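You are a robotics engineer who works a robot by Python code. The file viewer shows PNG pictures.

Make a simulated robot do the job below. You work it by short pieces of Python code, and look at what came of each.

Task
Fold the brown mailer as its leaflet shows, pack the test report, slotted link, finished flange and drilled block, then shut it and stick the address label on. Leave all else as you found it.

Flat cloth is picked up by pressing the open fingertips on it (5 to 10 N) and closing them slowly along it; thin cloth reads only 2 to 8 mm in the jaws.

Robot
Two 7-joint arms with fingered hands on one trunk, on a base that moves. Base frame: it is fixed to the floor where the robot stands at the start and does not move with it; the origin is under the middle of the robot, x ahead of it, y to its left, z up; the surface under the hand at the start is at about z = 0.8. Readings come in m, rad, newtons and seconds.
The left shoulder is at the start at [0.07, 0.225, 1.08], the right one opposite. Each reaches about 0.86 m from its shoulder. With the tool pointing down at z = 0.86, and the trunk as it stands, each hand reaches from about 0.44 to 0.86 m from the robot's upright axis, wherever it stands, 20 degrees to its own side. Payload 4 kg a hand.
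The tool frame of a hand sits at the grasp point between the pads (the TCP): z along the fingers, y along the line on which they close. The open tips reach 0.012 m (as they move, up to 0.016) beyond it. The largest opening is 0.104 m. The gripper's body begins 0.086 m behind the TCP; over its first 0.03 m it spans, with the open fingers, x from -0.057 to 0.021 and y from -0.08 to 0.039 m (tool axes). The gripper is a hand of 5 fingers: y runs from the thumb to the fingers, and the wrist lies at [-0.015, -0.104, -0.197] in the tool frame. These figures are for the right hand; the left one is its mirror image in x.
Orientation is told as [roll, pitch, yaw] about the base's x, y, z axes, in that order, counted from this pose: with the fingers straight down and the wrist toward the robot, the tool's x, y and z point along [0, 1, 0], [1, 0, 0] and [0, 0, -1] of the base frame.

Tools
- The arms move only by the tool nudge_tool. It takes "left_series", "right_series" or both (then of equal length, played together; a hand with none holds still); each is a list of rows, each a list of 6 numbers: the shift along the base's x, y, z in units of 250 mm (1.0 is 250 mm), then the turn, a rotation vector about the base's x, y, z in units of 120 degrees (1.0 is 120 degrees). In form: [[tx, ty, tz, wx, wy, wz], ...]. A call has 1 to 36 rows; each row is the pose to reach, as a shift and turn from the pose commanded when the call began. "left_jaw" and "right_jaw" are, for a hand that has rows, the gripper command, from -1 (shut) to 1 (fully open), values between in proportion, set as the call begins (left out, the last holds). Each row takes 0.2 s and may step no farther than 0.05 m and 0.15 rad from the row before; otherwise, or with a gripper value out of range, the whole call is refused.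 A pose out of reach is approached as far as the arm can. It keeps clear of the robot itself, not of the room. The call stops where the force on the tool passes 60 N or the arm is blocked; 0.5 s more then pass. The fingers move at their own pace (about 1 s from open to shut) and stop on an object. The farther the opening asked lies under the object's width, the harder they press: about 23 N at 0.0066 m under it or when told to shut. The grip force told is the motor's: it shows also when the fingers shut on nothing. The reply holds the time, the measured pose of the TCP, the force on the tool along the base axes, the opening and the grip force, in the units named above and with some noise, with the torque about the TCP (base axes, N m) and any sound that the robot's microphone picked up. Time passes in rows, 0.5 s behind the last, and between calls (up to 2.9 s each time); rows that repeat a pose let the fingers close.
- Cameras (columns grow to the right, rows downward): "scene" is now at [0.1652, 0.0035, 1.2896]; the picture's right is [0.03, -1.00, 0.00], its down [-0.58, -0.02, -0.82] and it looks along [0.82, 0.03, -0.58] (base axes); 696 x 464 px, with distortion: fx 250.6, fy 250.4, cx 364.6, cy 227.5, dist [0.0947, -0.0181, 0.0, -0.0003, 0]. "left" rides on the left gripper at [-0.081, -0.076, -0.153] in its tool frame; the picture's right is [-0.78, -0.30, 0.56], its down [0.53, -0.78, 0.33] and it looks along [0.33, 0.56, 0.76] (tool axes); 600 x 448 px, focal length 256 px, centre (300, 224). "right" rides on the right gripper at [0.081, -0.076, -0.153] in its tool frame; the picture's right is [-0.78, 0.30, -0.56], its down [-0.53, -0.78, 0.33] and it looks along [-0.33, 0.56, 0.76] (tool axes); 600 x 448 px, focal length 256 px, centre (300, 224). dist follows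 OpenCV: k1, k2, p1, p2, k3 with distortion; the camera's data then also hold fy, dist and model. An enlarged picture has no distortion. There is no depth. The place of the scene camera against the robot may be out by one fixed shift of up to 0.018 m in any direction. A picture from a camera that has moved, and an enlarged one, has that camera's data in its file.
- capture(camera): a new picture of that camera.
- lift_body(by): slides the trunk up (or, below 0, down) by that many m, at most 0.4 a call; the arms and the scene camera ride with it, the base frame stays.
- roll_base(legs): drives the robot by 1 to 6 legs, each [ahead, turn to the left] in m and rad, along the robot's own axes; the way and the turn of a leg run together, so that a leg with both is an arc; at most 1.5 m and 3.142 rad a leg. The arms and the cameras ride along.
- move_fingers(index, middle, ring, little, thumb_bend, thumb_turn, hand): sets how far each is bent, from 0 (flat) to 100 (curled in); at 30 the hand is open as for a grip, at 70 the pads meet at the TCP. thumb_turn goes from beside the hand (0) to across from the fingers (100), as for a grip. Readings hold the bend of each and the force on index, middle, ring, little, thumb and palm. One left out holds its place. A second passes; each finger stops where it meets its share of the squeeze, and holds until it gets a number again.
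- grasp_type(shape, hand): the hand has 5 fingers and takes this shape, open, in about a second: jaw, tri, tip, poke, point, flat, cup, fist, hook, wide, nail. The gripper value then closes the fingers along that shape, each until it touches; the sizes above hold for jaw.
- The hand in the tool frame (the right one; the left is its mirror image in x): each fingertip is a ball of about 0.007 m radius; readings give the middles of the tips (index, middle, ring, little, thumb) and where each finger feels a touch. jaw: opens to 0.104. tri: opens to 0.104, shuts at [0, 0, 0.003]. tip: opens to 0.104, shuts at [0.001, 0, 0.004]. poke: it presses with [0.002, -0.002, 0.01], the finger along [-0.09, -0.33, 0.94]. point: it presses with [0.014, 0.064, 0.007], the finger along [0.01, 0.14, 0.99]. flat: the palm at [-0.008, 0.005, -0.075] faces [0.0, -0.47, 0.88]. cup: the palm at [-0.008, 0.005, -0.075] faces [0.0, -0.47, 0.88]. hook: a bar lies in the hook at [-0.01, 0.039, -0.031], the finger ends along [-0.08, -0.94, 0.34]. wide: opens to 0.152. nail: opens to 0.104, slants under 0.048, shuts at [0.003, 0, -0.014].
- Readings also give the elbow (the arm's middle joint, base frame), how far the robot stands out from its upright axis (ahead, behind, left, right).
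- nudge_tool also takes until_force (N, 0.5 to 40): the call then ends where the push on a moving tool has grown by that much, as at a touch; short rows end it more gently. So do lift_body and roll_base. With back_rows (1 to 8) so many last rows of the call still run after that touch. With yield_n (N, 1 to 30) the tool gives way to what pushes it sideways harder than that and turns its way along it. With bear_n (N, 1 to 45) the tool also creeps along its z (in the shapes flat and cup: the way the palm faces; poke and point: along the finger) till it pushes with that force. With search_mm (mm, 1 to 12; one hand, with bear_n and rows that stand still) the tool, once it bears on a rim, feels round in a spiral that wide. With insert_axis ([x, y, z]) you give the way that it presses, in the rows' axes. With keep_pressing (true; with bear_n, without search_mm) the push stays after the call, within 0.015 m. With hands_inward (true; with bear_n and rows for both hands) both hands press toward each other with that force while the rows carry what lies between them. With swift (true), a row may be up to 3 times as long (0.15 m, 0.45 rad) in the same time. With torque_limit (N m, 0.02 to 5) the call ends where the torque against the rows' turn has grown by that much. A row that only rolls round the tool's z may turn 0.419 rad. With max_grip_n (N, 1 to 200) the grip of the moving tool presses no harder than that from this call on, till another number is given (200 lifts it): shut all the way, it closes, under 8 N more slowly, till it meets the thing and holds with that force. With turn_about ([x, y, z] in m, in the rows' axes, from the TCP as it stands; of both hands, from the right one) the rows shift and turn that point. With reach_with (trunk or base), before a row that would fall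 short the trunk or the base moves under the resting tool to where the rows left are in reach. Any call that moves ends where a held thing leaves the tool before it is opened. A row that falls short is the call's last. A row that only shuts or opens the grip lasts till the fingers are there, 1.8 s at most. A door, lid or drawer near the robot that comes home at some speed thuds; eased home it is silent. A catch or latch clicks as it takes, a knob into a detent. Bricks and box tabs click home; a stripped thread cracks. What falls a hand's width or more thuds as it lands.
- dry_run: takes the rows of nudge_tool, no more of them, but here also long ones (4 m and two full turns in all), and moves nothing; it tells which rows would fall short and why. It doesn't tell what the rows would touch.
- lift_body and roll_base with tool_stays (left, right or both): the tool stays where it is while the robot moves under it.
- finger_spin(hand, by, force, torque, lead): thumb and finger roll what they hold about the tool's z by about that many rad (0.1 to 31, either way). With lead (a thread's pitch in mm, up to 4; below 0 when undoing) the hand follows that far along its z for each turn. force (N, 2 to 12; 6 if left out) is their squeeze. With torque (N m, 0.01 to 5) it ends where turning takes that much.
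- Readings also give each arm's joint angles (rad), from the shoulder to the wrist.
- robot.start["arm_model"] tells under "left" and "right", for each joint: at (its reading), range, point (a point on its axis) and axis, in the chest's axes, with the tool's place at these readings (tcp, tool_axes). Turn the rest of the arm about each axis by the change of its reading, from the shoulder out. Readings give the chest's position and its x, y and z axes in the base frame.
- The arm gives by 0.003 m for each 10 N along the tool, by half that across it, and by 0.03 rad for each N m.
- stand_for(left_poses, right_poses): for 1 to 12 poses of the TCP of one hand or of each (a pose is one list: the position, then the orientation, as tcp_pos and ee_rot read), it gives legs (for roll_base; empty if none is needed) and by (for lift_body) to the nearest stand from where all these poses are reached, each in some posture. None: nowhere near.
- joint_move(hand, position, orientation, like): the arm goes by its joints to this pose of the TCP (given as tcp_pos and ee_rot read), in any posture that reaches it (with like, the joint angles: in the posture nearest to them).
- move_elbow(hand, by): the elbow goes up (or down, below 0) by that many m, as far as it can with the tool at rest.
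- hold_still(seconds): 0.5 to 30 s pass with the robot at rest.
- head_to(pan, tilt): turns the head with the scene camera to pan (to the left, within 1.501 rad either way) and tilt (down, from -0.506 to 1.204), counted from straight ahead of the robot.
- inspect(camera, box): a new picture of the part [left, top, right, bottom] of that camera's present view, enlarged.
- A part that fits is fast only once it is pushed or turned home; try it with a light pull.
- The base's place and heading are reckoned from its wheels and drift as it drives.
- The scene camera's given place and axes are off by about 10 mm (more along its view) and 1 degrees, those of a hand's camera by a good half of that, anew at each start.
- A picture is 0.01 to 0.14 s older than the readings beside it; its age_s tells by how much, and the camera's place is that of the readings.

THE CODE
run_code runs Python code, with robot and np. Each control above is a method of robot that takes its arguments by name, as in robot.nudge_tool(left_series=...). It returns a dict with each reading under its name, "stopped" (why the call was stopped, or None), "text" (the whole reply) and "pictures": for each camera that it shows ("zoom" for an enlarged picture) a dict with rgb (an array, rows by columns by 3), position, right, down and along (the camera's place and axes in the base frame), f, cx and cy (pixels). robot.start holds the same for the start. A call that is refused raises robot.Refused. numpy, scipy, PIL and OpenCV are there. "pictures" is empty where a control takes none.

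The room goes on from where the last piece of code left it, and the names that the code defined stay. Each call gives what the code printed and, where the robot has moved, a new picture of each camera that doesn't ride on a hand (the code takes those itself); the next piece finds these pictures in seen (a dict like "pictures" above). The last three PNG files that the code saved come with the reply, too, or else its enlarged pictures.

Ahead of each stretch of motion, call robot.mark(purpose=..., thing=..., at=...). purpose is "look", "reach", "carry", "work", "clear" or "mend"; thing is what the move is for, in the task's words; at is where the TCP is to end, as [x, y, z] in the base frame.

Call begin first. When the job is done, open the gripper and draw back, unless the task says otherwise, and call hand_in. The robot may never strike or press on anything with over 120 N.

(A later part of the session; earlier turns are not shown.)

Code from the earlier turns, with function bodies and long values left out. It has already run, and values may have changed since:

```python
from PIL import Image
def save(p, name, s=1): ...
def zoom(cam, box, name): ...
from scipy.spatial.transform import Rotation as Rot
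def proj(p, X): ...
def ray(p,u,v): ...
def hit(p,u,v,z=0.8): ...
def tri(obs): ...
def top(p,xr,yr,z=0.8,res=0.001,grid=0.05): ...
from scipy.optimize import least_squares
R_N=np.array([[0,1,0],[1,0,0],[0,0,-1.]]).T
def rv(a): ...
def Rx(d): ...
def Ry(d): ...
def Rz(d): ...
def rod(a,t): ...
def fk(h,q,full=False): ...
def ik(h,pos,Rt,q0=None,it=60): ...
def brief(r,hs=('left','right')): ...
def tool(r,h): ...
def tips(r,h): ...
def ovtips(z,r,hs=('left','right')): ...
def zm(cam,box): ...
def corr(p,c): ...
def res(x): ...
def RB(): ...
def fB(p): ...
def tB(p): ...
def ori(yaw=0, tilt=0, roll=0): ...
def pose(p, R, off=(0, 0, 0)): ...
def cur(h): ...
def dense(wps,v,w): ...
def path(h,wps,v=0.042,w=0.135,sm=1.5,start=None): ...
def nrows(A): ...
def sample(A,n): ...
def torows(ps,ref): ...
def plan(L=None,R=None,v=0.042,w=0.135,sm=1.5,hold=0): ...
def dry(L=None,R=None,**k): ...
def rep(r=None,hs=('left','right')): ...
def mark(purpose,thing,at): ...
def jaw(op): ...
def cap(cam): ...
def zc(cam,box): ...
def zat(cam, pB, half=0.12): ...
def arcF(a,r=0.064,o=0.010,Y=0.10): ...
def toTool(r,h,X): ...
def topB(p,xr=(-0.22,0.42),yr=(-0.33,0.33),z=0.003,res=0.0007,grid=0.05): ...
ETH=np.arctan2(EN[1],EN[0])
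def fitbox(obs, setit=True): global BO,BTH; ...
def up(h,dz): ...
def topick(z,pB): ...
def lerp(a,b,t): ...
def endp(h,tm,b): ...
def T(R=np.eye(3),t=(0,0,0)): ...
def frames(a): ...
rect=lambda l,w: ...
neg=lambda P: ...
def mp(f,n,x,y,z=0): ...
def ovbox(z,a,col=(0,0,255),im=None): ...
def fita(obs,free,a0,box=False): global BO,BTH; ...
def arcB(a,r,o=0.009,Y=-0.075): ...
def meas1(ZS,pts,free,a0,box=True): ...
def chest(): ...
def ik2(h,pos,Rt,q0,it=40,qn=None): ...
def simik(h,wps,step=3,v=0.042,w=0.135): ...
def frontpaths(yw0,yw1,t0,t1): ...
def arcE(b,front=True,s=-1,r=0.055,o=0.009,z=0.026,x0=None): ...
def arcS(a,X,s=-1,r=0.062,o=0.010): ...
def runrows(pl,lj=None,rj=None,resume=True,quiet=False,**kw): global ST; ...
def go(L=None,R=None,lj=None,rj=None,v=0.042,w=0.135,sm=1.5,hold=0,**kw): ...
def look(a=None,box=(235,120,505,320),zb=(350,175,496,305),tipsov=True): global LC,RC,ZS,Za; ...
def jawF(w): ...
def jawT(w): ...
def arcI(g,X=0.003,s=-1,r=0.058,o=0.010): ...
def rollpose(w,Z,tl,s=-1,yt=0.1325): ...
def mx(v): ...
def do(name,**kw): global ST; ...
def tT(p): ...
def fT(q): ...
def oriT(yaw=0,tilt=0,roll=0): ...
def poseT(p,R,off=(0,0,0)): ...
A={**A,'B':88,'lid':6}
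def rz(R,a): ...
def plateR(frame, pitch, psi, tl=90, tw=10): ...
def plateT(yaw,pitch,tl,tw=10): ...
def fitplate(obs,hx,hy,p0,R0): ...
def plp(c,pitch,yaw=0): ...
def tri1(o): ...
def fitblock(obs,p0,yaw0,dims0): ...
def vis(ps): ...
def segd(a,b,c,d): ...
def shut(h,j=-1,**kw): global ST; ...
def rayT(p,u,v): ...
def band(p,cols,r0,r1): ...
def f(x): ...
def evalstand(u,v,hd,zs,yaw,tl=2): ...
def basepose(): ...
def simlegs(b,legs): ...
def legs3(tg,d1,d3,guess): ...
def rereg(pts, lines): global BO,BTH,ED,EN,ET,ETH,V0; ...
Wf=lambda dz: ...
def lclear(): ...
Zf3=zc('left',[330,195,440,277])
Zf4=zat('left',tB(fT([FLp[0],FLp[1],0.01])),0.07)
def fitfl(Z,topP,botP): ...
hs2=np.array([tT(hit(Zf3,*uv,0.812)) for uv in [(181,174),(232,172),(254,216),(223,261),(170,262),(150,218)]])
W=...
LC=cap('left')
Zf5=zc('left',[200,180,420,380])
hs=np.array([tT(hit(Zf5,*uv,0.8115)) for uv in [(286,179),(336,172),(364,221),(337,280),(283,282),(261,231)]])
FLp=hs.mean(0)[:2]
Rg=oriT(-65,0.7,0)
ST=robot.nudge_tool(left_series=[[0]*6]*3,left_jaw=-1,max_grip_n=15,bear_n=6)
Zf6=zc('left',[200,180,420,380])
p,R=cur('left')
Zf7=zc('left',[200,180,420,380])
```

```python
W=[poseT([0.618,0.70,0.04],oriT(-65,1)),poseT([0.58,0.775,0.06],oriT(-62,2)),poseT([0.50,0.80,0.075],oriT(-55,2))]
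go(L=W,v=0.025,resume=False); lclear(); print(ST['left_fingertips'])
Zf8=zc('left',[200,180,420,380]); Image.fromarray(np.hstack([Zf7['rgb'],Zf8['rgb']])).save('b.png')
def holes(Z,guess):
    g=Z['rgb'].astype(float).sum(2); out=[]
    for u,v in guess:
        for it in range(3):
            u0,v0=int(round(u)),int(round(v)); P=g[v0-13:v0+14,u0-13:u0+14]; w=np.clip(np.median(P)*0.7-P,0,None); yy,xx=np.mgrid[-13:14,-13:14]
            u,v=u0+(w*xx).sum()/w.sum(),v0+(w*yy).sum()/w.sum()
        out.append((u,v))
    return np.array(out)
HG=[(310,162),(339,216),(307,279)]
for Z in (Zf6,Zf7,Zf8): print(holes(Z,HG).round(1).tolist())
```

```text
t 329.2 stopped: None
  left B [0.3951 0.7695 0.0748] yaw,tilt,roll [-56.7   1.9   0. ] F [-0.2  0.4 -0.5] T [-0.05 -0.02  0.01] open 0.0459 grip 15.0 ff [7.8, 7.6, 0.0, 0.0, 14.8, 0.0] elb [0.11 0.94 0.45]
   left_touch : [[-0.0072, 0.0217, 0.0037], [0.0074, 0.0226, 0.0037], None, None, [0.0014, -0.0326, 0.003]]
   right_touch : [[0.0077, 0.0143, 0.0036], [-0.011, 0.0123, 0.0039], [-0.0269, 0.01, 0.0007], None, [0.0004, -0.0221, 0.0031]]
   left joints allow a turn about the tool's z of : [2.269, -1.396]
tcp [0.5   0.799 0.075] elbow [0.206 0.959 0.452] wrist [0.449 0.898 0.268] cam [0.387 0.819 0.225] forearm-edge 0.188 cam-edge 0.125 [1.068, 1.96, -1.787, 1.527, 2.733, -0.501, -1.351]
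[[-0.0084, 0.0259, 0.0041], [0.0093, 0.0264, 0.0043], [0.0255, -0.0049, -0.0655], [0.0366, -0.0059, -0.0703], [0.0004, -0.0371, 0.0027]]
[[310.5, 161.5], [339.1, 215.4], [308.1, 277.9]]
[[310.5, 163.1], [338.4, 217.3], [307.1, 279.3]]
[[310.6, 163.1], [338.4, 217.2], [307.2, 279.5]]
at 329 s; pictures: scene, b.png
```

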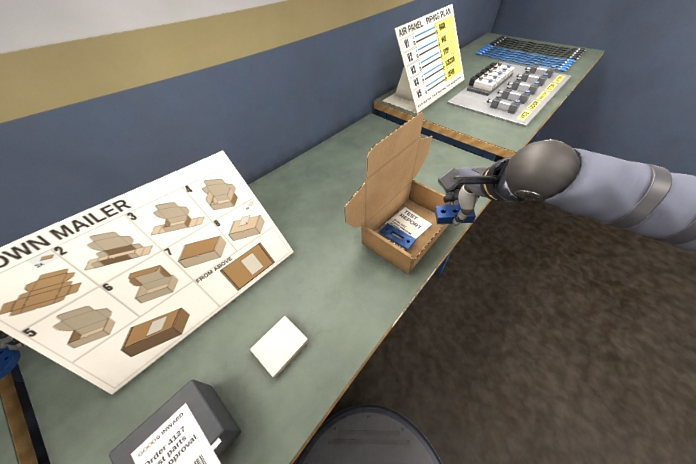

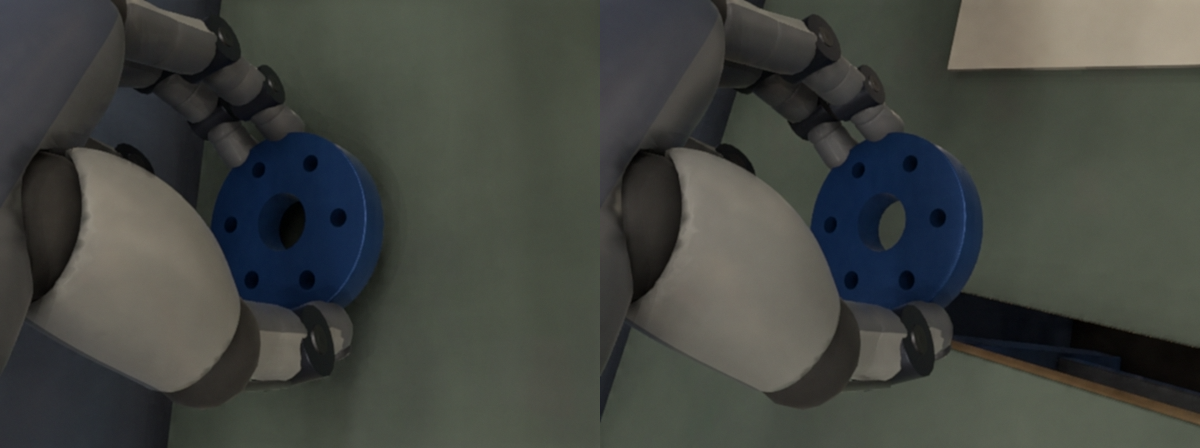

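```python
do('lift_body',by=0.10); lclear()
def relT(x,y,z):
    b=basepose(); return [b[0]+x*np.cos(b[2])-y*np.sin(b[2]),b[1]+x*np.sin(b[2])+y*np.cos(b[2]),z]
hd=np.degrees(basepose()[2])
W=[poseT([0.40,0.79,0.225],oriT(-56,2)),poseT([0.335,0.68,0.255],oriT(-63,2)),poseT(relT(0.40,0.29,0.26),oriT(hd-22,2))]
Wr=[poseT(relT(0.45,-0.25,0.28),oriT(hd+15,3,2))]
dry(L=W,R=Wr)
go(L=W,R=Wr,v=0.032,resume=False); lclear(); print(ST['left_fingertips'])
for h in ('left','right'): print(h,tT(cur(h)[0]).round(3),tT(ST[h+'_elbow']).round(3))
Zf8=zc('left',[200,180,420,380]); print(holes(Zf8,HG).round(1).tolist()); save(Zf8,'b.png')
```

```text
tcp [0.498 0.8   0.174] elbow [0.206 0.956 0.556] wrist [0.447 0.899 0.368] cam [0.385 0.82  0.325] forearm-edge 0.217 cam-edge 0.159 [1.052, 1.962, -1.773, 1.531, 2.738, -0.501, -1.353]
rows 13 every row is in reach
left fingertips at the last pose, as now bent (base frame): [[0.733, 0.108, 1.058], [0.749, 0.117, 1.058], [0.746, 0.154, 1.125], [0.756, 0.161, 1.13], [0.709, 0.168, 1.056]]
right fingertips at the last pose, as now bent (base frame): [[0.45, -0.319, 1.078], [0.441, -0.335, 1.077], [0.432, -0.349, 1.08], [0.425, -0.364, 1.092], [0.407, -0.308, 1.076]]
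t 334.7 stopped: None
  left B [0.1788 0.4475 0.26  ] yaw,tilt,roll [-73.2   2.   -0.2] F [-0.  -0.6  0. ] T [-0.04 -0.02  0.03] open 0.0455 grip 15.4 ff [7.0, 7.9, 0.1, 0.0, 14.1, 0.1] elb [0.16 0.69 0.73]
  right B [-0.2166  0.0741  0.2808] yaw,tilt,roll [-36.6   2.5   2.1] F [ 0.9  0.2 -1.8] T [0.02 0.03 0.01] open 0.0198 grip 23.1 ff [13.0, 5.0, 4.2, 0.1, 22.4, 0.1] elb [-0.63  0.13  0.48]
   left_touch : [[-0.0069, 0.0216, 0.0043], [0.0081, 0.0224, 0.0042], None, None, [0.0012, -0.0332, 0.0028]]
   right_touch : [[0.0071, 0.0135, 0.0046], [-0.0118, 0.0119, 0.004], [-0.0269, 0.0103, -0.0004], None, [-0.0001, -0.0215, 0.0031]]
   left joints allow a turn about the tool's z of : [3.665, 0.0]
   right joints allow a turn about the tool's z of : [1.92, -3.84]
tcp [0.293 0.471 0.26 ] elbow [0.268 0.718 0.734] wrist [0.273 0.581 0.453] cam [0.191 0.522 0.411] forearm-edge 0.286 cam-edge 0.33 [-0.436, 2.499, -0.264, 2.403, 2.684, 0.328, -0.557]
[[-0.0084, 0.0259, 0.0041], [0.0085, 0.0269, 0.0037], [0.0242, -0.0043, -0.065], [0.0366, -0.0059, -0.0703], [0.0004, -0.0371, 0.0027]]
left [0.293 0.471 0.26 ] [0.268 0.718 0.734]
right [-0.092  0.086  0.281] [-0.507  0.126  0.48 ]
[[307.9, 163.6], [335.4, 216.8], [304.2, 279.7]]
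at 335 s; pictures: scene, b.png
```

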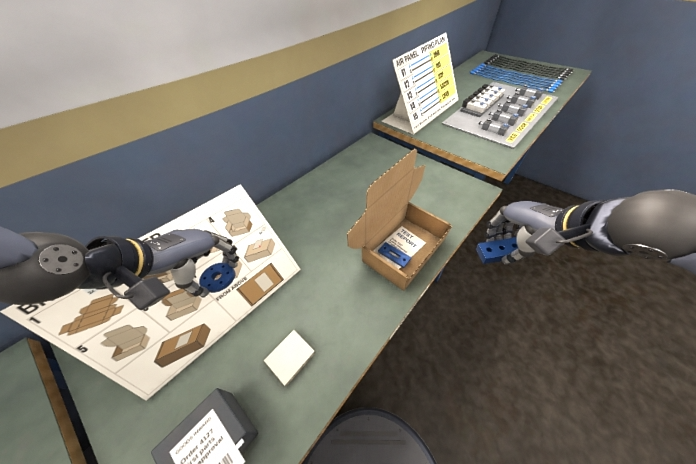

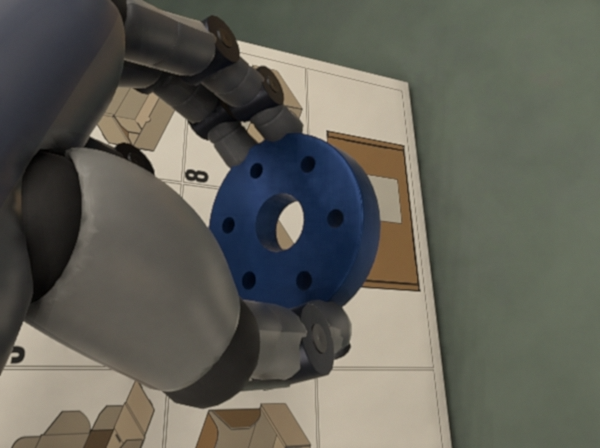

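```python
Wt=[poseT(relT(0.48,0.12,0.2),oriT(hd-8,2)),poseT(relT(0.51,-0.04,0.125),oriT(hd,2)),poseT(relT(0.52,-0.045,0.02),oriT(hd,1))]
r_=dry(L=Wt); print([k for k in r_]); simik('left',Wt,step=2)
```

```text
rows 14 left hand would fall short: row 2, 3, 4, 5, 6, 7, 8, 9, 10, 11, 12, 13, 14 (row 2: joint 2, 5 at its end (1 is at the shoulder); short by 0.013 m and 0.017 rad; another posture of the arm reaches the last pose; with reach_with the robot looks for a place from which the rows are in reach)
left fingertips at the last pose, as now bent (base frame): [[0.628, -0.225, 0.817], [0.64, -0.212, 0.817], [0.624, -0.179, 0.886], [0.63, -0.168, 0.891], [0.583, -0.178, 0.817]]
['stopped', 'text', 'left hand would fall short', 'left fingertips at the last pose, as now bent (base frame)', 'pictures']
0 [-0.48  2.48 -0.2   2.41  2.86  0.36 -0.71] 0.0 elb [0.17 0.69 0.73] wr [0.15 0.55 0.45]
1 [-0.61  2.57 -0.1   2.39  2.86  0.46 -0.58] 0.0091 elb [0.17 0.64 0.72] wr [0.14 0.53 0.44]
2 [-0.72  2.57 -0.01  2.36  2.86  0.54 -0.54] 0.0318 elb [0.19 0.63 0.7 ] wr [0.14 0.51 0.42]
3 [-0.83  2.57  0.08  2.32  2.86  0.59 -0.5 ] 0.0548 elb [0.2  0.61 0.68] wr [0.13 0.49 0.4 ]
4 [-0.95  2.57  0.17  2.26  2.86  0.64 -0.48] 0.0778 elb [0.21 0.59 0.65] wr [0.13 0.48 0.38]
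5 [-1.07  2.57  0.27  2.21  2.86  0.69 -0.47] 0.0997 elb [0.22 0.58 0.62] wr [0.12 0.46 0.35]
6 [-1.15  2.57  0.34  2.17  2.86  0.7  -0.47] 0.1199 elb [0.22 0.57 0.6 ] wr [0.11 0.45 0.34]
7 [-1.15  2.57  0.37  2.15  2.86  0.66 -0.44] 0.1446 elb [0.22 0.57 0.6 ] wr [0.11 0.44 0.34]
8 [-1.15  2.57  0.4   2.14  2.86  0.62 -0.41] 0.1732 elb [0.22 0.57 0.6 ] wr [0.11 0.43 0.35]
9 [-1.15  2.57  0.42  2.13  2.86  0.59 -0.39] 0.2036 elb [0.22 0.57 0.6 ] wr [0.11 0.43 0.35]
10 [-1.15  2.57  0.42  2.12  2.86  0.56 -0.37] 0.2269 elb [0.22 0.57 0.6 ] wr [0.12 0.43 0.35]
11 [-1.15  2.57  0.4   2.11  2.86  0.53 -0.36] 0.2451 elb [0.22 0.57 0.6 ] wr [0.12 0.43 0.35]
12 [-1.15  2.57  0.36  2.19  2.86  0.67 -0.35] 0.2657 elb [0.22 0.57 0.6 ] wr [0.11 0.45 0.34]
13 [-1.15  2.57  0.35  2.19  2.86  0.67 -0.35] 0.2727 elb [0.22 0.57 0.6 ] wr [0.11 0.45 0.34]
at 335 s; pictures: scene
```

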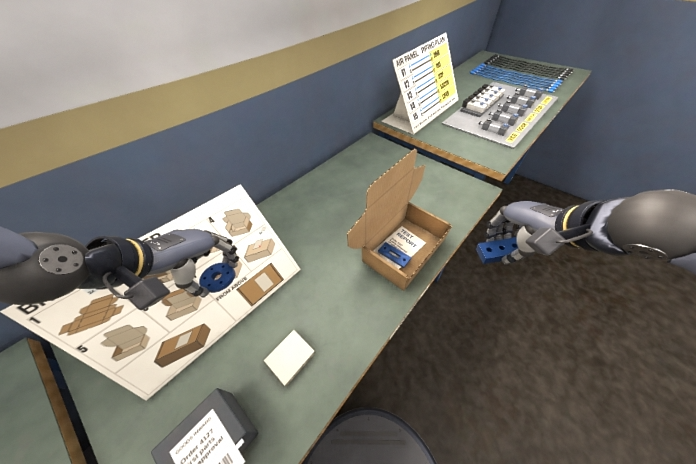

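```python
def jac(h,q):
    p0,R0=fk(h,q)[:2]; J=np.zeros((6,7))
    for i in range(7):
        d=q.copy(); d[i]+=1e-5; p,R=fk(h,d)[:2]; J[:3,i]=(p-p0)/1e-5; J[3:,i]=Rot.from_matrix(R@R0.T).as_rotvec()/1e-5
    return J,p0,R0
def elb(h,q):
    c,C=chest(); p,R=fk(h,q)[:2]; return tT(c+C@ik2(h,p,R,q,it=0)[2][3]) if False else None
o=fk('left',np.array(ST['left_joint angles']),full=True); print(len(o),[np.shape(x) for x in o])
def selfmotion(h,q,sgn,n=400,ds=0.02):
    c,C=chest(); _,P0,R0=jac(h,q); prev=None; out=[]
    for k in range(n):
        J,p,R=jac(h,q); nv=np.linalg.svd(J)[2][-1]
        if prev is None: nv=nv*np.sign(nv[1])*sgn
        else: nv=nv*np.sign(nv@prev)
        prev=nv; q=q+ds*nv+np.linalg.pinv(J)@np.r_[P0-p,Rot.from_matrix(R0@R.T).as_rotvec()]
        pts=fk(h,q,full=True)[2]; out.append((q.copy(),tT(c+C@pts[3])))
    return out
for q,e in selfmotion('left',np.array(ST['left_joint angles']),-1,300)[::20]: print(q.round(2),e.round(2))
```

```text
4 [(3,), (3, 3), (7, 3), (7, 3)]
[-0.43  2.49 -0.26  2.4   2.7   0.33 -0.57] [0.27 0.72 0.73]
[-0.41  2.41 -0.24  2.4   2.95  0.3  -0.87] [0.27 0.74 0.72]
[-0.38  2.33 -0.22  2.4   3.2   0.29 -1.16] [0.28 0.76 0.71]
[-0.35  2.25 -0.2   2.4   3.46  0.31 -1.46] [0.29 0.78 0.69]
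[-0.32  2.15 -0.18  2.4   3.71  0.35 -1.75] [0.29 0.81 0.67]
[-0.28  2.02 -0.16  2.4   3.93  0.44 -2.04] [0.29 0.83 0.64]
[-0.2   1.83 -0.14  2.4   4.09  0.59 -2.3 ] [0.3  0.86 0.58]
[ 0.01  1.66 -0.27  2.4   4.16  0.75 -2.46] [0.29 0.88 0.53]
[ 0.3   1.61 -0.53  2.4   4.18  0.79 -2.5 ] [0.29 0.88 0.52]
[ 0.59  1.6  -0.81  2.4   4.18  0.81 -2.51] [0.29 0.89 0.51]
[ 0.87  1.59 -1.09  2.4   4.18  0.82 -2.52] [0.29 0.89 0.51]
[ 1.16  1.59 -1.37  2.4   4.18  0.82 -2.52] [0.29 0.89 0.5 ]
[ 1.44  1.59 -1.65  2.4   4.18  0.83 -2.53] [0.29 0.89 0.5 ]
[ 1.72  1.59 -1.93  2.4   4.18  0.83 -2.53] [0.29 0.89 0.5 ]
[ 2.01  1.6  -2.21  2.4   4.18  0.84 -2.54] [0.29 0.89 0.5 ]
at 335 s; pictures: none, as the robot has not moved
```

```python
def jointpath(h,ps,like,n=9):
    c,C=chest(); q0=np.array(ST[h+'_joint angles']); q=np.array(like,float)
    for k in range(3): q,e,pts=ik2(h,C.T@(ps[0]-c),C.T@ps[1],q,qn=np.array(like,float))
    print('target q',q.round(2),e)
    for s in np.linspace(0,1,n):
        p,R,pts,_=fk(h,q0+s*(q-q0),full=True); print(round(s,2),'tcp rel',(p+[0,0,tT(c)[2]]).round(3),'z',R[:,2].round(2),'elb',(pts[3]+[0,0,tT(c)[2]]).round(2))
    return q
qa=jointpath('left',poseT(relT(0.47,0.16,0.24),oriT(hd-10,2)),[0.5,1.0,-0.6,2.25,0.9,-1.15,0.6])
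qb=jointpath('left',poseT(relT(0.50,-0.03,0.16),oriT(hd-10,2)),[0.6,0.6,-0.8,2.1,0.5,-1.4,0.8])
```

```text
target q [ 0.56  0.71 -0.67  2.28  0.52 -1.6   0.77] 0.00017824754218363583
0.0 tcp rel [0.404 0.289 0.262] z [ 0.03 -0.02 -1.  ] elb [0.2  0.43 0.73]
0.12 tcp rel [0.376 0.269 0.264] z [-0.05 -0.19 -0.98] elb [0.15 0.48 0.7 ]
0.25 tcp rel [0.35  0.255 0.259] z [-0.14 -0.28 -0.95] elb [0.12 0.52 0.65]
0.38 tcp rel [0.333 0.245 0.244] z [-0.21 -0.28 -0.93] elb [0.09 0.55 0.58]
0.5 tcp rel [0.332 0.237 0.223] z [-0.25 -0.24 -0.94] elb [0.09 0.56 0.51]
0.62 tcp rel [0.35  0.226 0.204] z [-0.23 -0.16 -0.96] elb [0.1  0.55 0.44]
0.75 tcp rel [0.384 0.21  0.196] z [-0.18 -0.09 -0.98] elb [0.13 0.52 0.38]
0.88 tcp rel [0.428 0.187 0.207] z [-0.08 -0.03 -1.  ] elb [0.17 0.48 0.33]
1.0 tcp rel [0.471 0.158 0.24 ] z [ 0.03 -0.01 -1.  ] elb [0.22 0.43 0.3 ]
target q [ 0.64  0.18 -1.02  1.83  0.12 -1.56  0.9 ] 0.00017173220922861625
0.0 tcp rel [0.404 0.289 0.262] z [ 0.03 -0.02 -1.  ] elb [0.2  0.43 0.73]
0.12 tcp rel [0.39  0.291 0.256] z [-0.02 -0.2  -0.98] elb [0.14 0.49 0.68]
0.25 tcp rel [0.372 0.289 0.228] z [-0.09 -0.31 -0.95] elb [0.11 0.54 0.61]
0.38 tcp rel [0.361 0.274 0.184] z [-0.17 -0.35 -0.92] elb [0.09 0.56 0.51]
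0.5 tcp rel [0.365 0.241 0.135] z [-0.24 -0.32 -0.92] elb [0.09 0.54 0.42]
0.62 tcp rel [0.385 0.191 0.095] z [-0.28 -0.25 -0.93] elb [0.12 0.5  0.34]
0.75 tcp rel [0.422 0.126 0.078] z [-0.25 -0.16 -0.96] elb [0.17 0.44 0.28]
0.88 tcp rel [0.465 0.05  0.098] z [-0.15 -0.07 -0.99] elb [0.23 0.36 0.25]
1.0 tcp rel [ 0.501 -0.032  0.16 ] z [ 0.03 -0.01 -1.  ] elb [0.27 0.27 0.25]
at 335 s; pictures: none, as the robot has not moved
```

```python
lg=legs3((-0.40,0.06,2),0.0,0.04,[-1.1,0.55,2.0]); print(lg)
mark('carry','finished flange',fB([-0.005,-0.003,0.02]))
do('roll_base',legs=lg); rep(); print(ST['left_fingertips'])
print(basepose(),np.degrees(basepose()[2]))
Zf8=zc('left',[200,180,420,380]); print(holes(Zf8,HG).round(1).tolist()); save(Zf8,'c.png')
Za=zc('scene',[290,215,470,335]); save(Za,'a.png'); Zc_=zc('scene',[130,190,570,400]); save(Zc_,'b.png')
```

```text
[[0.0, -1.1291], [0.5527, 0.0], [0.04, 2.0349]]
t 346.0 stopped: None
  left B [-0.1309  0.359   0.2603] yaw,tilt,roll [-19.    2.1  -0.2] F [-0.6 -0.6 -1.1] T [ 0.03 -0.02  0.01] open 0.0443 grip 15.0 ff [6.0, 8.4, 0.1, 0.1, 14.3, 0.0] elb [-0.34  0.49  0.73]
  right B [-0.0572 -0.1796  0.2817] yaw,tilt,roll [17.9  3.   2.1] F [-0.3  0.4 -1.3] T [0.05 0.05 0.03] open 0.0202 grip 22.9 ff [11.5, 5.1, 4.6, 0.3, 21.5, 0.1] elb [-0.34 -0.49  0.48]
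   left_touch : [[-0.0069, 0.022, 0.0045], [0.0097, 0.0232, 0.0038], None, None, [0.0022, -0.032, 0.0029]]
   right_touch : [[0.0056, 0.0138, 0.0042], [-0.0108, 0.0124, 0.0042], [-0.0265, 0.0109, -0.0003], None, [-0.0013, -0.0218, 0.003]]
[[-0.0084, 0.0259, 0.0041], [0.0097, 0.0262, 0.0039], [0.0242, -0.0043, -0.065], [0.0366, -0.0059, -0.0703], [0.0007, -0.0367, 0.003]]
[-0.39426908  0.05616657  0.07314286] 4.1907771733946815
[[304.3, 163.7], [331.2, 217.6], [299.7, 279.6]]
at 346 s; pictures: scene, c.png, a.png, b.png
```

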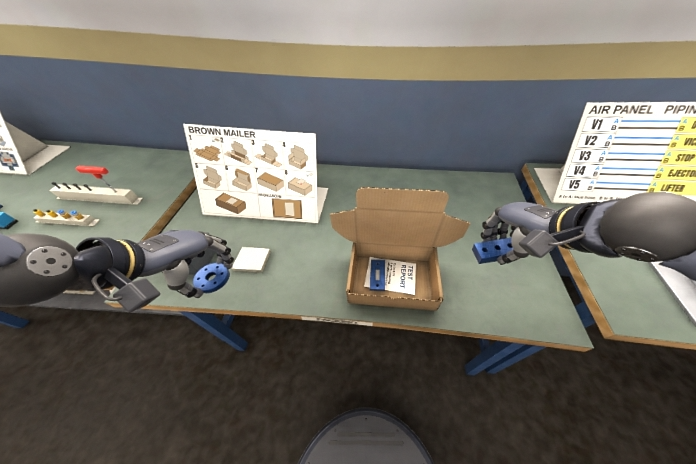

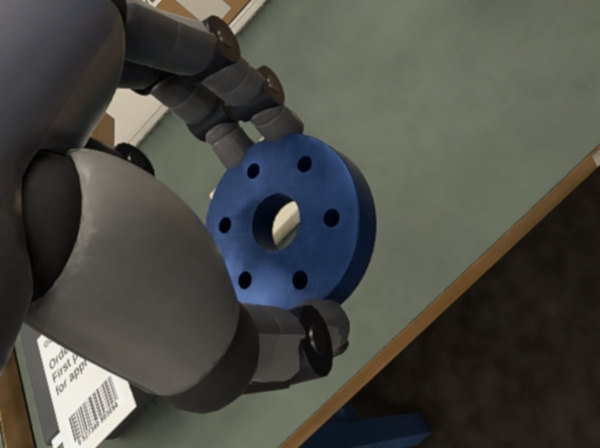

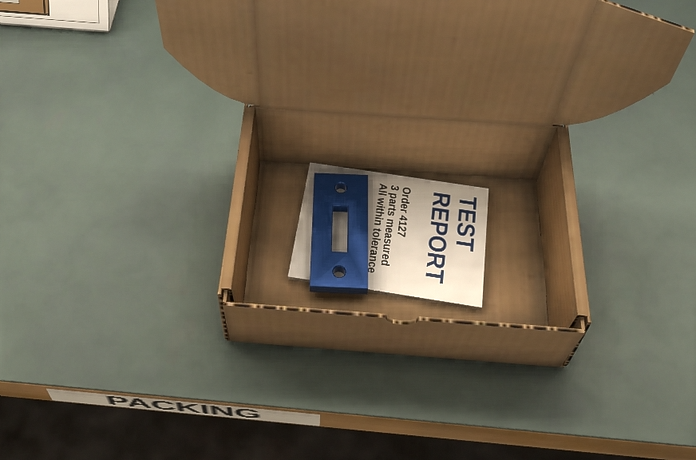

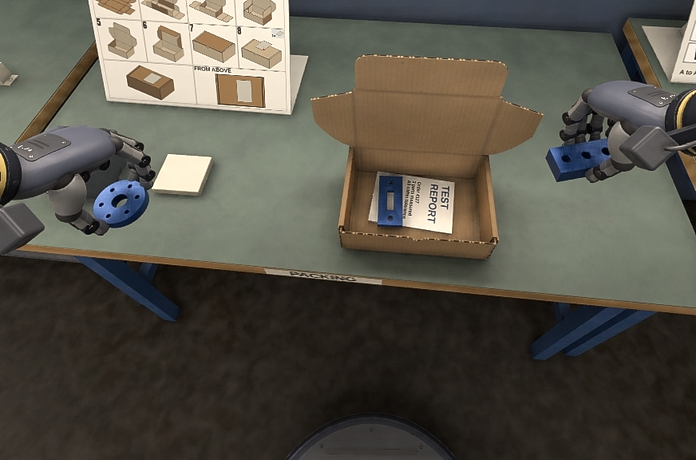

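```python
rereg([(hit(Za,108,30,0.803),(0.337,0.295)),(hit(Za,229,341,0.8),tT(fB([-0.081,0.1225,0]))),(hit(Za,565,367,0.8),tT(fB([-0.081,-0.1225,0])))],[(hit(Za,2,380,0.8),-0.001),(hit(Za,690,443,0.8),-0.001),(hit(Zc_,30,246,0.8),-0.001),(hit(Zc_,690,304,0.8),-0.001)])
print(basepose(),np.degrees(basepose()[2]),tT(cur('left')[0]).round(3)); hd=np.degrees(basepose()[2])
End=[pose([-0.02,0.12,0.17],ori(-5,2)),pose([-0.008,0.0,0.12],ori(0,2)),pose([-0.005,-0.003,0.02],ori(0,1))]
for via in ([poseT([0.12,0.40,0.26],oriT(-10,0))],[poseT([0.16,0.42,0.29],oriT(-5,-8))],[poseT([0.10,0.40,0.32],oriT(0,-12))],[poseT([0.2,0.42,0.3],oriT(0,0)),poseT([0.12,0.3,0.27],oriT(0,0))]):
    dry(L=via+End)
```

```text
shift [0.011  0.0002] -0.64 res [-2.7 -2.   1.7  1.6 -3.2  0.4  1.2  0.3  0.4  2.3]
[-0.40569795  0.05369441  0.08432202] 4.831295758168757 [-0.029  0.375  0.26 ]
rows 18 left hand would fall short: row 4, 5, 6, 7, 8, 9, 10, 11, 12, 13, 14, 15, 16, 17, 18 (row 4: joint 2, 5 at its end (1 is at the shoulder); short by 0.02 m and 0.017 rad; another posture of the arm reaches the last pose; with reach_with the robot looks for a place from which the rows are in reach)
left fingertips at the last pose, as now bent (base frame): [[0.693, -0.349, 0.816], [0.688, -0.33, 0.816], [0.655, -0.322, 0.885], [0.65, -0.311, 0.89], [0.629, -0.353, 0.816]]
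rows 20 left hand would fall short: row 3, 4, 5, 6, 7, 8, 9, 10, 11, 12, 13, 14, 15, 16, 17, 18, 19, 20 (row 3: joint 2, 5 at its end (1 is at the shoulder); short by 0.02 m and 0.035 rad; another posture of the arm reaches the last pose; with reach_with the robot looks for a place from which the rows are in reach)
left fingertips at the last pose, as now bent (base frame): [[0.693, -0.349, 0.816], [0.688, -0.33, 0.816], [0.655, -0.322, 0.885], [0.65, -0.311, 0.89], [0.629, -0.353, 0.816]]
rows 18 left hand would fall short: row 2, 3, 4, 5, 6, 7, 8, 9, 10, 11, 12, 13, 14, 15, 16, 17, 18 (row 2: joint 2, 5 at its end (1 is at the shoulder); short by 0.019 m and 0.052 rad; another posture of the arm reaches the last pose; with reach_with the robot looks for a place from which the rows are in reach)
left fingertips at the last pose, as now bent (base frame): [[0.693, -0.349, 0.816], [0.688, -0.33, 0.816], [0.655, -0.322, 0.885], [0.65, -0.311, 0.89], [0.629, -0.353, 0.816]]
rows 21 left hand would fall short: row 4, 5, 6, 7, 8, 9, 10, 11, 12, 13, 14, 15, 16, 17, 18, 19, 20, 21 (row 4: joint 2, 5 at its end (1 is at the shoulder); short by 0.043 m and 0.07 rad; another posture of the arm reaches the last pose; with reach_with the robot looks for a place from which the rows are in reach)
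left fingertips at the last pose, as now bent (base frame): [[0.693, -0.349, 0.816], [0.688, -0.33, 0.816], [0.655, -0.322, 0.885], [0.65, -0.311, 0.89], [0.629, -0.353, 0.816]]
at 346 s; pictures: scene
```

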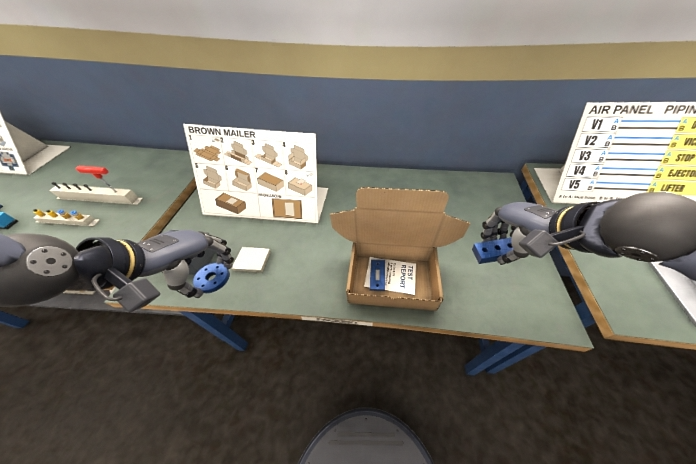

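```python
ps=poseT([0.085,0.24,0.235],oriT(-8,2))
qa=jointpath('left',ps,[0.5,1.0,-0.6,2.25,0.9,-1.15,0.6])
def eul(R): return Rot.from_matrix(R@R_N.T).as_euler('xyz').tolist()
print(np.round(eul(cur('left')[1]),3),ST['left_ee_rot'])
```

```text
target q [ 0.64  0.66 -0.72  2.15  0.55 -1.54  0.7 ] 2.5330908481093874e-05
0.0 tcp rel [0.403 0.289 0.261] z [ 0.03 -0.02 -1.  ] elb [0.2  0.43 0.73]
0.12 tcp rel [0.385 0.276 0.266] z [-0.02 -0.18 -0.98] elb [0.15 0.48 0.7 ]
0.25 tcp rel [0.368 0.267 0.26 ] z [-0.09 -0.27 -0.96] elb [0.11 0.52 0.64]
0.38 tcp rel [0.357 0.259 0.243] z [-0.15 -0.3  -0.94] elb [0.09 0.55 0.57]
0.5 tcp rel [0.361 0.249 0.221] z [-0.19 -0.26 -0.95] elb [0.09 0.56 0.5 ]
0.62 tcp rel [0.382 0.234 0.2  ] z [-0.19 -0.2  -0.96] elb [0.11 0.54 0.43]
0.75 tcp rel [0.418 0.211 0.191] z [-0.15 -0.12 -0.98] elb [0.14 0.52 0.37]
0.88 tcp rel [0.462 0.181 0.201] z [-0.07 -0.06 -1.  ] elb [0.19 0.47 0.32]
1.0 tcp rel [0.505 0.143 0.235] z [ 0.03 -0.01 -1.  ] elb [0.24 0.42 0.3 ]
[-0.004 -0.036 -0.1  ] [-0.004, -0.036, -0.1]
at 346 s; pictures: none, as the robot has not moved
```

```python
do('joint_move',hand='left',position=ps[0].tolist(),orientation=eul(ps[1]),like=qa.tolist()); rep(hs=('left',)); print(ST['left_joint angles'],ST['left_fingertips'])
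Zf8=zc('left',[200,180,420,380]); save(Zf8,'c.png')
Za=zc('scene',[320,215,470,315]); save(Za,'a.png'); Image.fromarray(ovbox(Za,A)).save('b.png')
```

```text
Traceback (most recent call last):
  File "code164", line 1, in <module>
    do('joint_move',hand='left',position=ps[0].tolist(),orientation=eul(ps[1]),like=qa.tolist()); rep(hs=('left',)); print(ST['left_joint angles'],ST['left_fingertips'])
    ~~^^^^^^^^^^^^^^^^^^^^^^^^^^^^^^^^^^^^^^^^^^^^^^^^^^^^^^^^^^^^^^^^^^^^^^^^^^^^^^^^^^^^^^^^^^
  File "code86", line 4, in do
    ST=getattr(robot,name)(**kw)
Refused: it found no way there; nothing moved
at 346 s; pictures: scene
```

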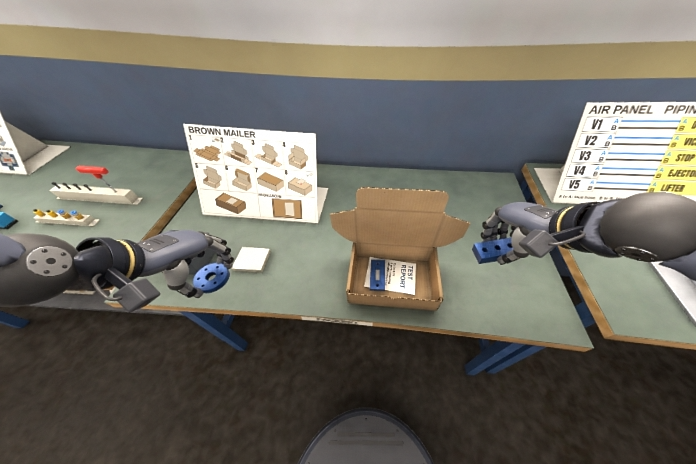

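```python
ps=poseT([0.07,0.385,0.20],oriT(-14,2))
qa=jointpath('left',ps,[0.4,1.7,-0.6,2.25,1.3,-0.7,0.45],n=7)
ps2=poseT([0.07,0.33,0.18],oriT(-14,2))
qb=jointpath('left',ps2,[0.4,1.5,-0.6,2.25,1.3,-0.7,0.45],n=7)
```

```text
target q [ 0.25  0.92 -0.27  2.04  0.85 -1.21  0.23] 9.282938326166377e-05
0.0 tcp rel [0.403 0.289 0.261] z [ 0.03 -0.02 -1.  ] elb [0.2  0.43 0.73]
0.17 tcp rel [0.398 0.27  0.269] z [ 0.01 -0.18 -0.98] elb [0.15 0.49 0.69]
0.33 tcp rel [0.396 0.268 0.267] z [-0.01 -0.23 -0.97] elb [0.11 0.53 0.62]
0.5 tcp rel [0.405 0.275 0.252] z [-0.01 -0.21 -0.98] elb [0.09 0.55 0.54]
0.67 tcp rel [0.428 0.285 0.23 ] z [ 0.01 -0.15 -0.99] elb [0.09 0.55 0.46]
0.83 tcp rel [0.464 0.292 0.211] z [ 0.03 -0.07 -1.  ] elb [0.11 0.53 0.38]
1.0 tcp rel [0.503 0.289 0.2  ] z [ 0.03 -0.01 -1.  ] elb [0.14 0.48 0.31]
target q [ 0.33  0.85 -0.46  2.08  0.7  -1.22  0.39] 0.0001285980045346827
0.0 tcp rel [0.403 0.289 0.261] z [ 0.03 -0.02 -1.  ] elb [0.2  0.43 0.73]
0.17 tcp rel [0.391 0.273 0.265] z [-0.01 -0.19 -0.98] elb [0.15 0.49 0.69]
0.33 tcp rel [0.382 0.269 0.255] z [-0.05 -0.25 -0.97] elb [0.11 0.53 0.62]
0.5 tcp rel [0.386 0.269 0.23 ] z [-0.06 -0.23 -0.97] elb [0.09 0.55 0.53]
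0.67 tcp rel [0.409 0.267 0.202] z [-0.05 -0.17 -0.99] elb [0.09 0.55 0.44]
0.83 tcp rel [0.449 0.256 0.182] z [-0.01 -0.08 -1.  ] elb [0.12 0.52 0.36]
1.0 tcp rel [0.498 0.234 0.18 ] z [ 0.03 -0.01 -1.  ] elb [0.16 0.47 0.3 ]
at 346 s; pictures: none, as the robot has not moved
```

```python
done=False
for P_,q_ in ((ps2,qb),(ps,qa)):
    try:
        do('joint_move',hand='left',position=P_[0].tolist(),orientation=eul(P_[1]),like=q_.tolist()); done=True; break
    except robot.Refused as e: print('refused',e)
rep(hs=('left',)); print(ST['left_joint angles'],ST['left_fingertips'])
Zf8=zc('left',[200,180,420,380]); save(Zf8,'c.png')
Za=zc('scene',[320,215,470,315]); save(Za,'a.png'); Image.fromarray(ovbox(Za,A)).save('b.png')
```

```text
refused it found no way there; nothing moved
refused it found no way there; nothing moved
t 346.0 stopped: None
  left B [-0.1459  0.3612  0.2603] yaw,tilt,roll [-18.4   2.1  -0.2] F [-0.5 -0.6 -1.1] T [ 0.03 -0.02  0.01] open 0.0443 grip 15.0 ff [6.0, 8.4, 0.1, 0.1, 14.3, 0.0] elb [-0.36  0.49  0.73]
   left_touch : [[-0.0069, 0.022, 0.0045], [0.0097, 0.0232, 0.0038], None, None, [0.0022, -0.032, 0.0029]]
   right_touch : [[0.0056, 0.0138, 0.0042], [-0.0108, 0.0124, 0.0042], [-0.0265, 0.0109, -0.0003], None, [-0.0013, -0.0218, 0.003]]
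[-0.436, 2.499, -0.265, 2.403, 2.679, 0.328, -0.553] [[-0.0084, 0.0259, 0.0041], [0.0097, 0.0262, 0.0039], [0.0242, -0.0043, -0.065], [0.0366, -0.0059, -0.0703], [0.0007, -0.0367, 0.003]]
at 346 s; pictures: scene, c.png, a.png, b.png
```

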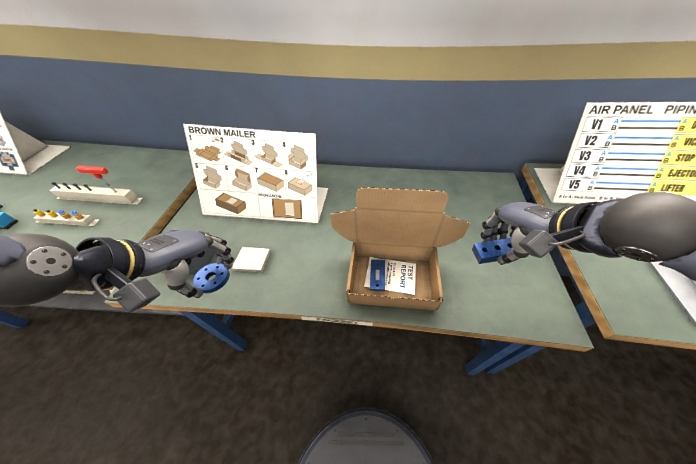

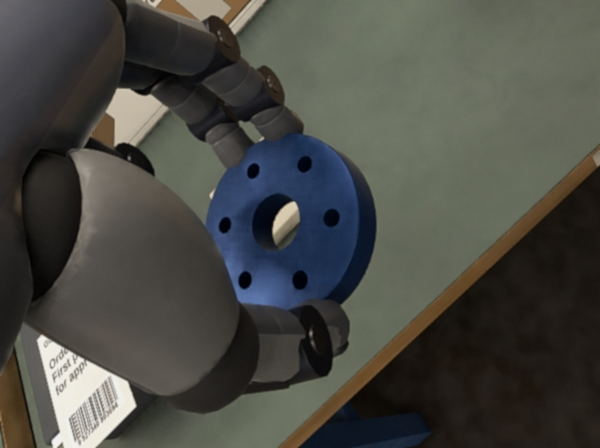

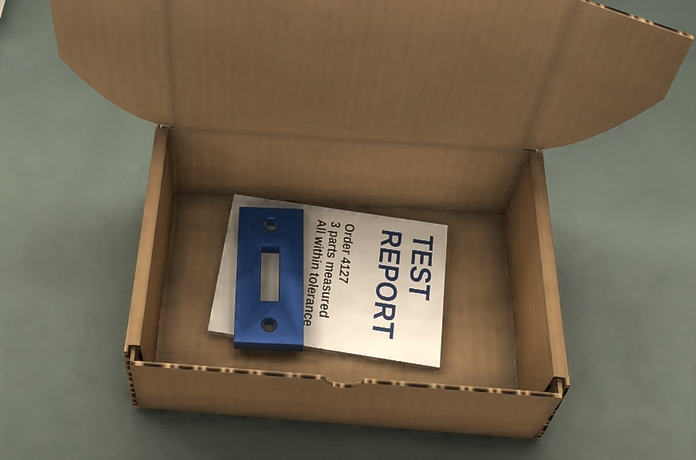

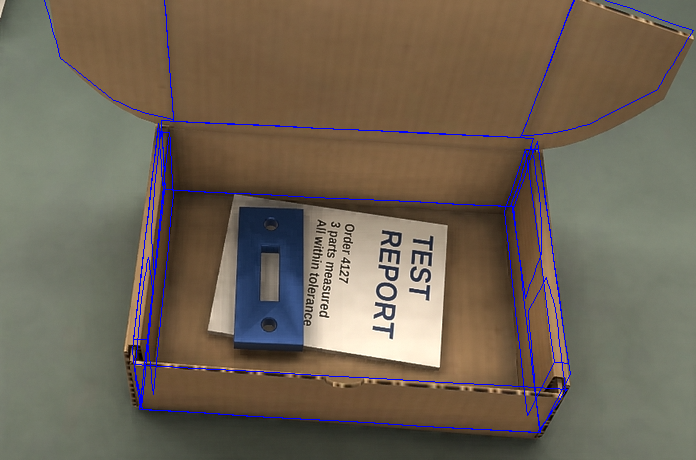

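```python
def jposes(h,qs,n=6):
    c,C=chest(); q0=np.array(ST[h+'_joint angles']); p0,R0=fk(h,q0)[:2]; pc_,Rc_=cur(h); dp=pc_-(c+C@p0); dR=Rc_@(C@R0).T
    out=[]; prev=q0
    for q in qs:
        for s in np.linspace(0,1,n+1)[1:]:
            p,R=fk(h,prev+s*(np.array(q)-prev))[:2]; out.append((c+C@p+dp,dR@C@R))
        prev=np.array(q)
    return out
q0=np.array(ST['left_joint angles'])
def show(ps):
    for p,R in ps: e=Rot.from_matrix(rv([0,0,ETH]).T@R@R_N.T).as_euler('ZXY',degrees=True); print(tT(p).round(3),np.round([e[0],-e[2],e[1]]))
def dryp(h,ps):
    r=robot.dry_run(**{h+'_series':torows(ps,cur(h))}); print(r['text'].split('\n')[0][:330]); return r
qA=q0+[0.0,-0.03,0,-0.35,-0.1,-0.6,0.1]
qB=np.array([0.0,2.0,-0.4,2.05,1.7,-0.55,0.2])
P1=jposes('left',[qA],6); P2=jposes('left',[qA,qB,qb],6); show(P2)
dryp('left',P1); dryp('left',P2)
End2=[pose([-0.02,0.2,0.17],ori(-10,2)),pose([-0.015,0.1,0.15],ori(-5,2)),pose([-0.008,0.0,0.12],ori(0,2)),pose([-0.005,-0.003,0.02],ori(0,1))]
dryp('left',P2+End2)
```

```text
[-0.026  0.388  0.257] [-17.  -1.  -1.]
[-0.024  0.403  0.256] [-17.  -4.  -1.]
[-0.023  0.418  0.255] [-17.  -7.  -1.]
[-0.023  0.434  0.256] [-17. -10.  -1.]
[-0.023  0.451  0.258] [-17. -13.  -1.]
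[-0.025  0.468  0.262] [-16. -17.  -1.]
[-0.029  0.478  0.268] [-15. -16.  -2.]
[-0.033  0.487  0.272] [-13. -15.  -2.]
[-0.035  0.496  0.273] [-12. -13.  -2.]
[-0.035  0.505  0.273] [-10. -12.  -1.]
[-0.032  0.512  0.273] [ -9. -11.  -1.]
[-0.026  0.518  0.271] [-7. -9.  0.]
[-0.026  0.501  0.239] [-9. -9. -1.]
[-0.018  0.477  0.212] [-12.  -8.  -2.]
[-0.003  0.447  0.19 ] [-14.  -7.  -2.]
[0.018 0.412 0.177] [-15.  -4.  -2.]
[0.043 0.372 0.173] [-15.  -1.  -1.]
[0.069 0.329 0.18 ] [-14.   2.  -0.]
every row is in reach
left hand would fall short: row 18 (row 18: joint 2, 5 at its end (1 is at the shoulder); short by 0.035 m and 0.052 rad; another posture of the arm reaches the last pose; with reach_with the robot looks for a place from which the rows are in reach)
left hand would fall short: row 18, 19, 20, 21, 22 (row 18: joint 2, 5 at its end (1 is at the shoulder); short by 0.035 m and 0.052 rad; another posture of the arm reaches the last pose; with reach_with the robot looks for a place from which the rows are in reach)
at 346 s; pictures: scene
```

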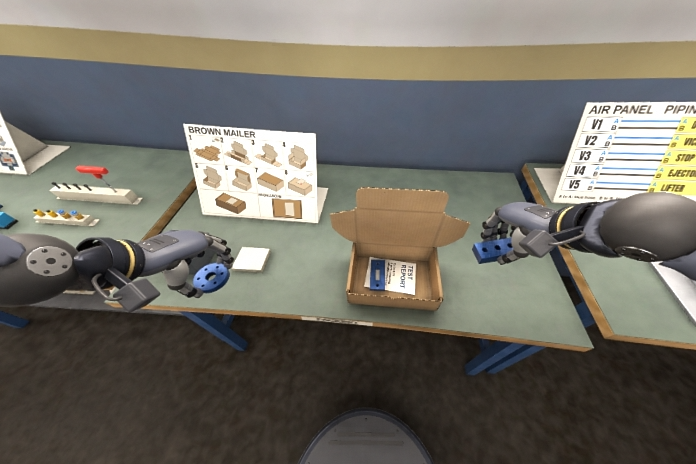

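```python
for q,e in selfmotion('left',qA,-1,160)[::16]: print(q.round(2),e.round(2))
for qA2 in (q0+[0.15,-0.02,0,-0.45,-0.1,-0.65,0.1],q0+[0.2,-0.0,0,-0.4,-0.1,-0.7,0.0]):
    P1b=jposes('left',[qA2],7); show(P1b[2::2]); dryp('left',P1b)
    for q,e in selfmotion('left',qA2,-1,130)[::32]: print('   ',q.round(2),e.round(2))
```

```text
[-0.43  2.47 -0.26  2.05  2.56 -0.27 -0.44] [-0.25  0.5   0.73]
[-0.41  2.4  -0.23  2.05  2.33 -0.32 -0.24] [-0.26  0.52  0.72]
[-0.38  2.3  -0.18  2.05  2.11 -0.41 -0.06] [-0.28  0.54  0.7 ]
[-0.35  2.16 -0.12  2.05  1.91 -0.54  0.07] [-0.3   0.57  0.67]
[-0.32  1.99 -0.02  2.05  1.74 -0.72  0.15] [-0.32  0.59  0.63]
[-0.35  1.81  0.12  2.05  1.62 -0.9   0.18] [-0.34  0.61  0.57]
[-0.49  1.7   0.33  2.05  1.55 -1.02  0.18] [-0.34  0.61  0.54]
[-0.69  1.66  0.57  2.05  1.53 -1.08  0.18] [-0.35  0.61  0.52]
[-0.91  1.64  0.8   2.05  1.51 -1.1   0.18] [-0.35  0.61  0.52]
[-1.13  1.63  1.03  2.05  1.5  -1.12  0.18] [-0.35  0.61  0.51]
[0.003 0.427 0.283] [-17.  -2.   2.]
[0.019 0.465 0.306] [-16.  -5.   3.]
[0.028 0.505 0.336] [-14.  -8.   5.]
every row is in reach
    [-0.28  2.47 -0.26  1.95  2.56 -0.32 -0.44] [-0.28  0.5   0.75]
    [-0.23  2.29 -0.16  1.95  2.11 -0.47 -0.08] [-0.31  0.54  0.71]
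    [-0.2   1.98  0.04  1.95  1.75 -0.78  0.11] [-0.34  0.59  0.63]
    [-0.41  1.73  0.44  1.95  1.56 -1.05  0.14] [-0.34  0.61  0.55]
    [-0.82  1.67  0.91  1.95  1.51 -1.14  0.14] [-0.34  0.61  0.53]
[-0.004  0.421  0.286] [-20.  -3.   3.]
[0.007 0.455 0.312] [-21.  -7.   5.]
[0.012 0.491 0.344] [-21. -11.   7.]
every row is in reach
    [-0.23  2.49 -0.26  2.    2.56 -0.37 -0.54] [-0.29  0.49  0.75]
    [-0.18  2.29 -0.16  2.    2.12 -0.54 -0.19] [-0.32  0.54  0.71]
    [-0.14  1.97  0.04  2.    1.77 -0.85  0.  ] [-0.34  0.59  0.63]
    [-0.37  1.72  0.44  2.    1.59 -1.12  0.04] [-0.35  0.61  0.55]
    [-0.78  1.66  0.91  2.    1.54 -1.2   0.04] [-0.34  0.61  0.53]
at 346 s; pictures: scene
```

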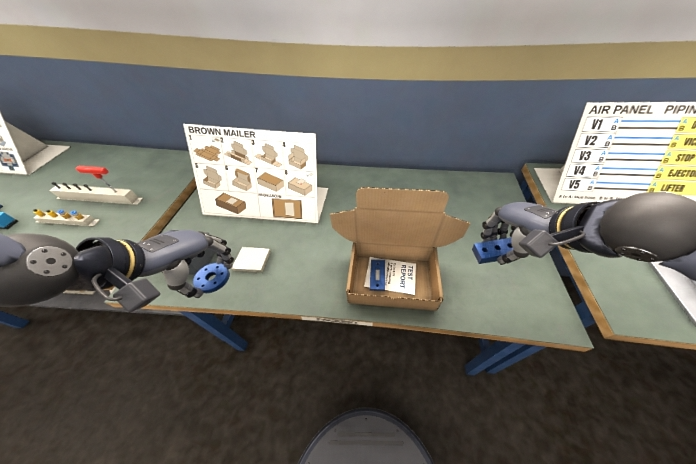

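```python
qA2=q0+[0.12,-0.06,0,-0.45,-0.1,-0.65,0.1]
P1b=jposes('left',[qA2],7); show(P1b[-1:]); r_=dryp('left',P1b)
if 'every row' in r_['text']:
    mark('mend','finished flange',P1b[-1][0])
    ST=robot.nudge_tool(left_series=torows(P1b,cur('left'))); rep(hs=('left',)); print(ST['left_joint angles'],ST['left_fingertips'])
    qb=jointpath('left',ps2,[0.4,1.5,-0.6,2.25,1.3,-0.7,0.45],n=7)
Zf8=zc('left',[200,180,420,380]); save(Zf8,'c.png')
```

```text
[0.021 0.502 0.316] [-13.  -9.   2.]
every row is in reach
t 347.9 stopped: None
  left B [-0.0937  0.487   0.3198] yaw,tilt,roll [-15.   -9.2   2.4] F [ 0.2  0.1 -0.7] T [-0.01 -0.01  0.  ] open 0.0441 grip 14.8 ff [6.1, 8.5, 0.0, 0.1, 14.3, 0.0] elb [-0.41  0.52  0.72]
   left_touch : [[-0.0071, 0.0224, 0.0035], [0.0087, 0.0228, 0.0043], None, None, [0.002, -0.0323, 0.0028]]
   right_touch : [[0.006, 0.0139, 0.004], [-0.0115, 0.0124, 0.0037], [-0.0267, 0.011, -0.0001], None, [-0.0007, -0.0212, 0.0033]]
   left joints allow a turn about the tool's z of : [2.967, -0.175]
[-0.269, 2.334, -0.216, 1.955, 2.288, -0.403, -0.218] [[-0.0084, 0.0259, 0.0041], [0.0097, 0.0262, 0.0039], [0.0242, -0.0043, -0.065], [0.0366, -0.0059, -0.0703], [0.0007, -0.0367, 0.003]]
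target q [ 0.33  0.85 -0.46  2.08  0.7  -1.22  0.39] 0.00012808951636553495
0.0 tcp rel [0.463 0.411 0.319] z [-0.14  0.09 -0.99] elb [0.15 0.47 0.72]
0.17 tcp rel [0.432 0.42  0.283] z [-0.18  0.04 -0.98] elb [0.12 0.51 0.66]
0.33 tcp rel [0.415 0.412 0.242] z [-0.2   0.01 -0.98] elb [0.09 0.54 0.59]
0.5 tcp rel [0.415 0.387 0.205] z [-0.19 -0.01 -0.98] elb [0.09 0.56 0.51]
0.67 tcp rel [0.431 0.348 0.177] z [-0.15 -0.   -0.99] elb [0.1  0.55 0.43]
0.83 tcp rel [0.461 0.296 0.167] z [-0.07 -0.   -1.  ] elb [0.12 0.52 0.36]
1.0 tcp rel [0.498 0.234 0.18 ] z [ 0.03 -0.01 -1.  ] elb [0.16 0.47 0.3 ]
at 348 s; pictures: scene, c.png
```

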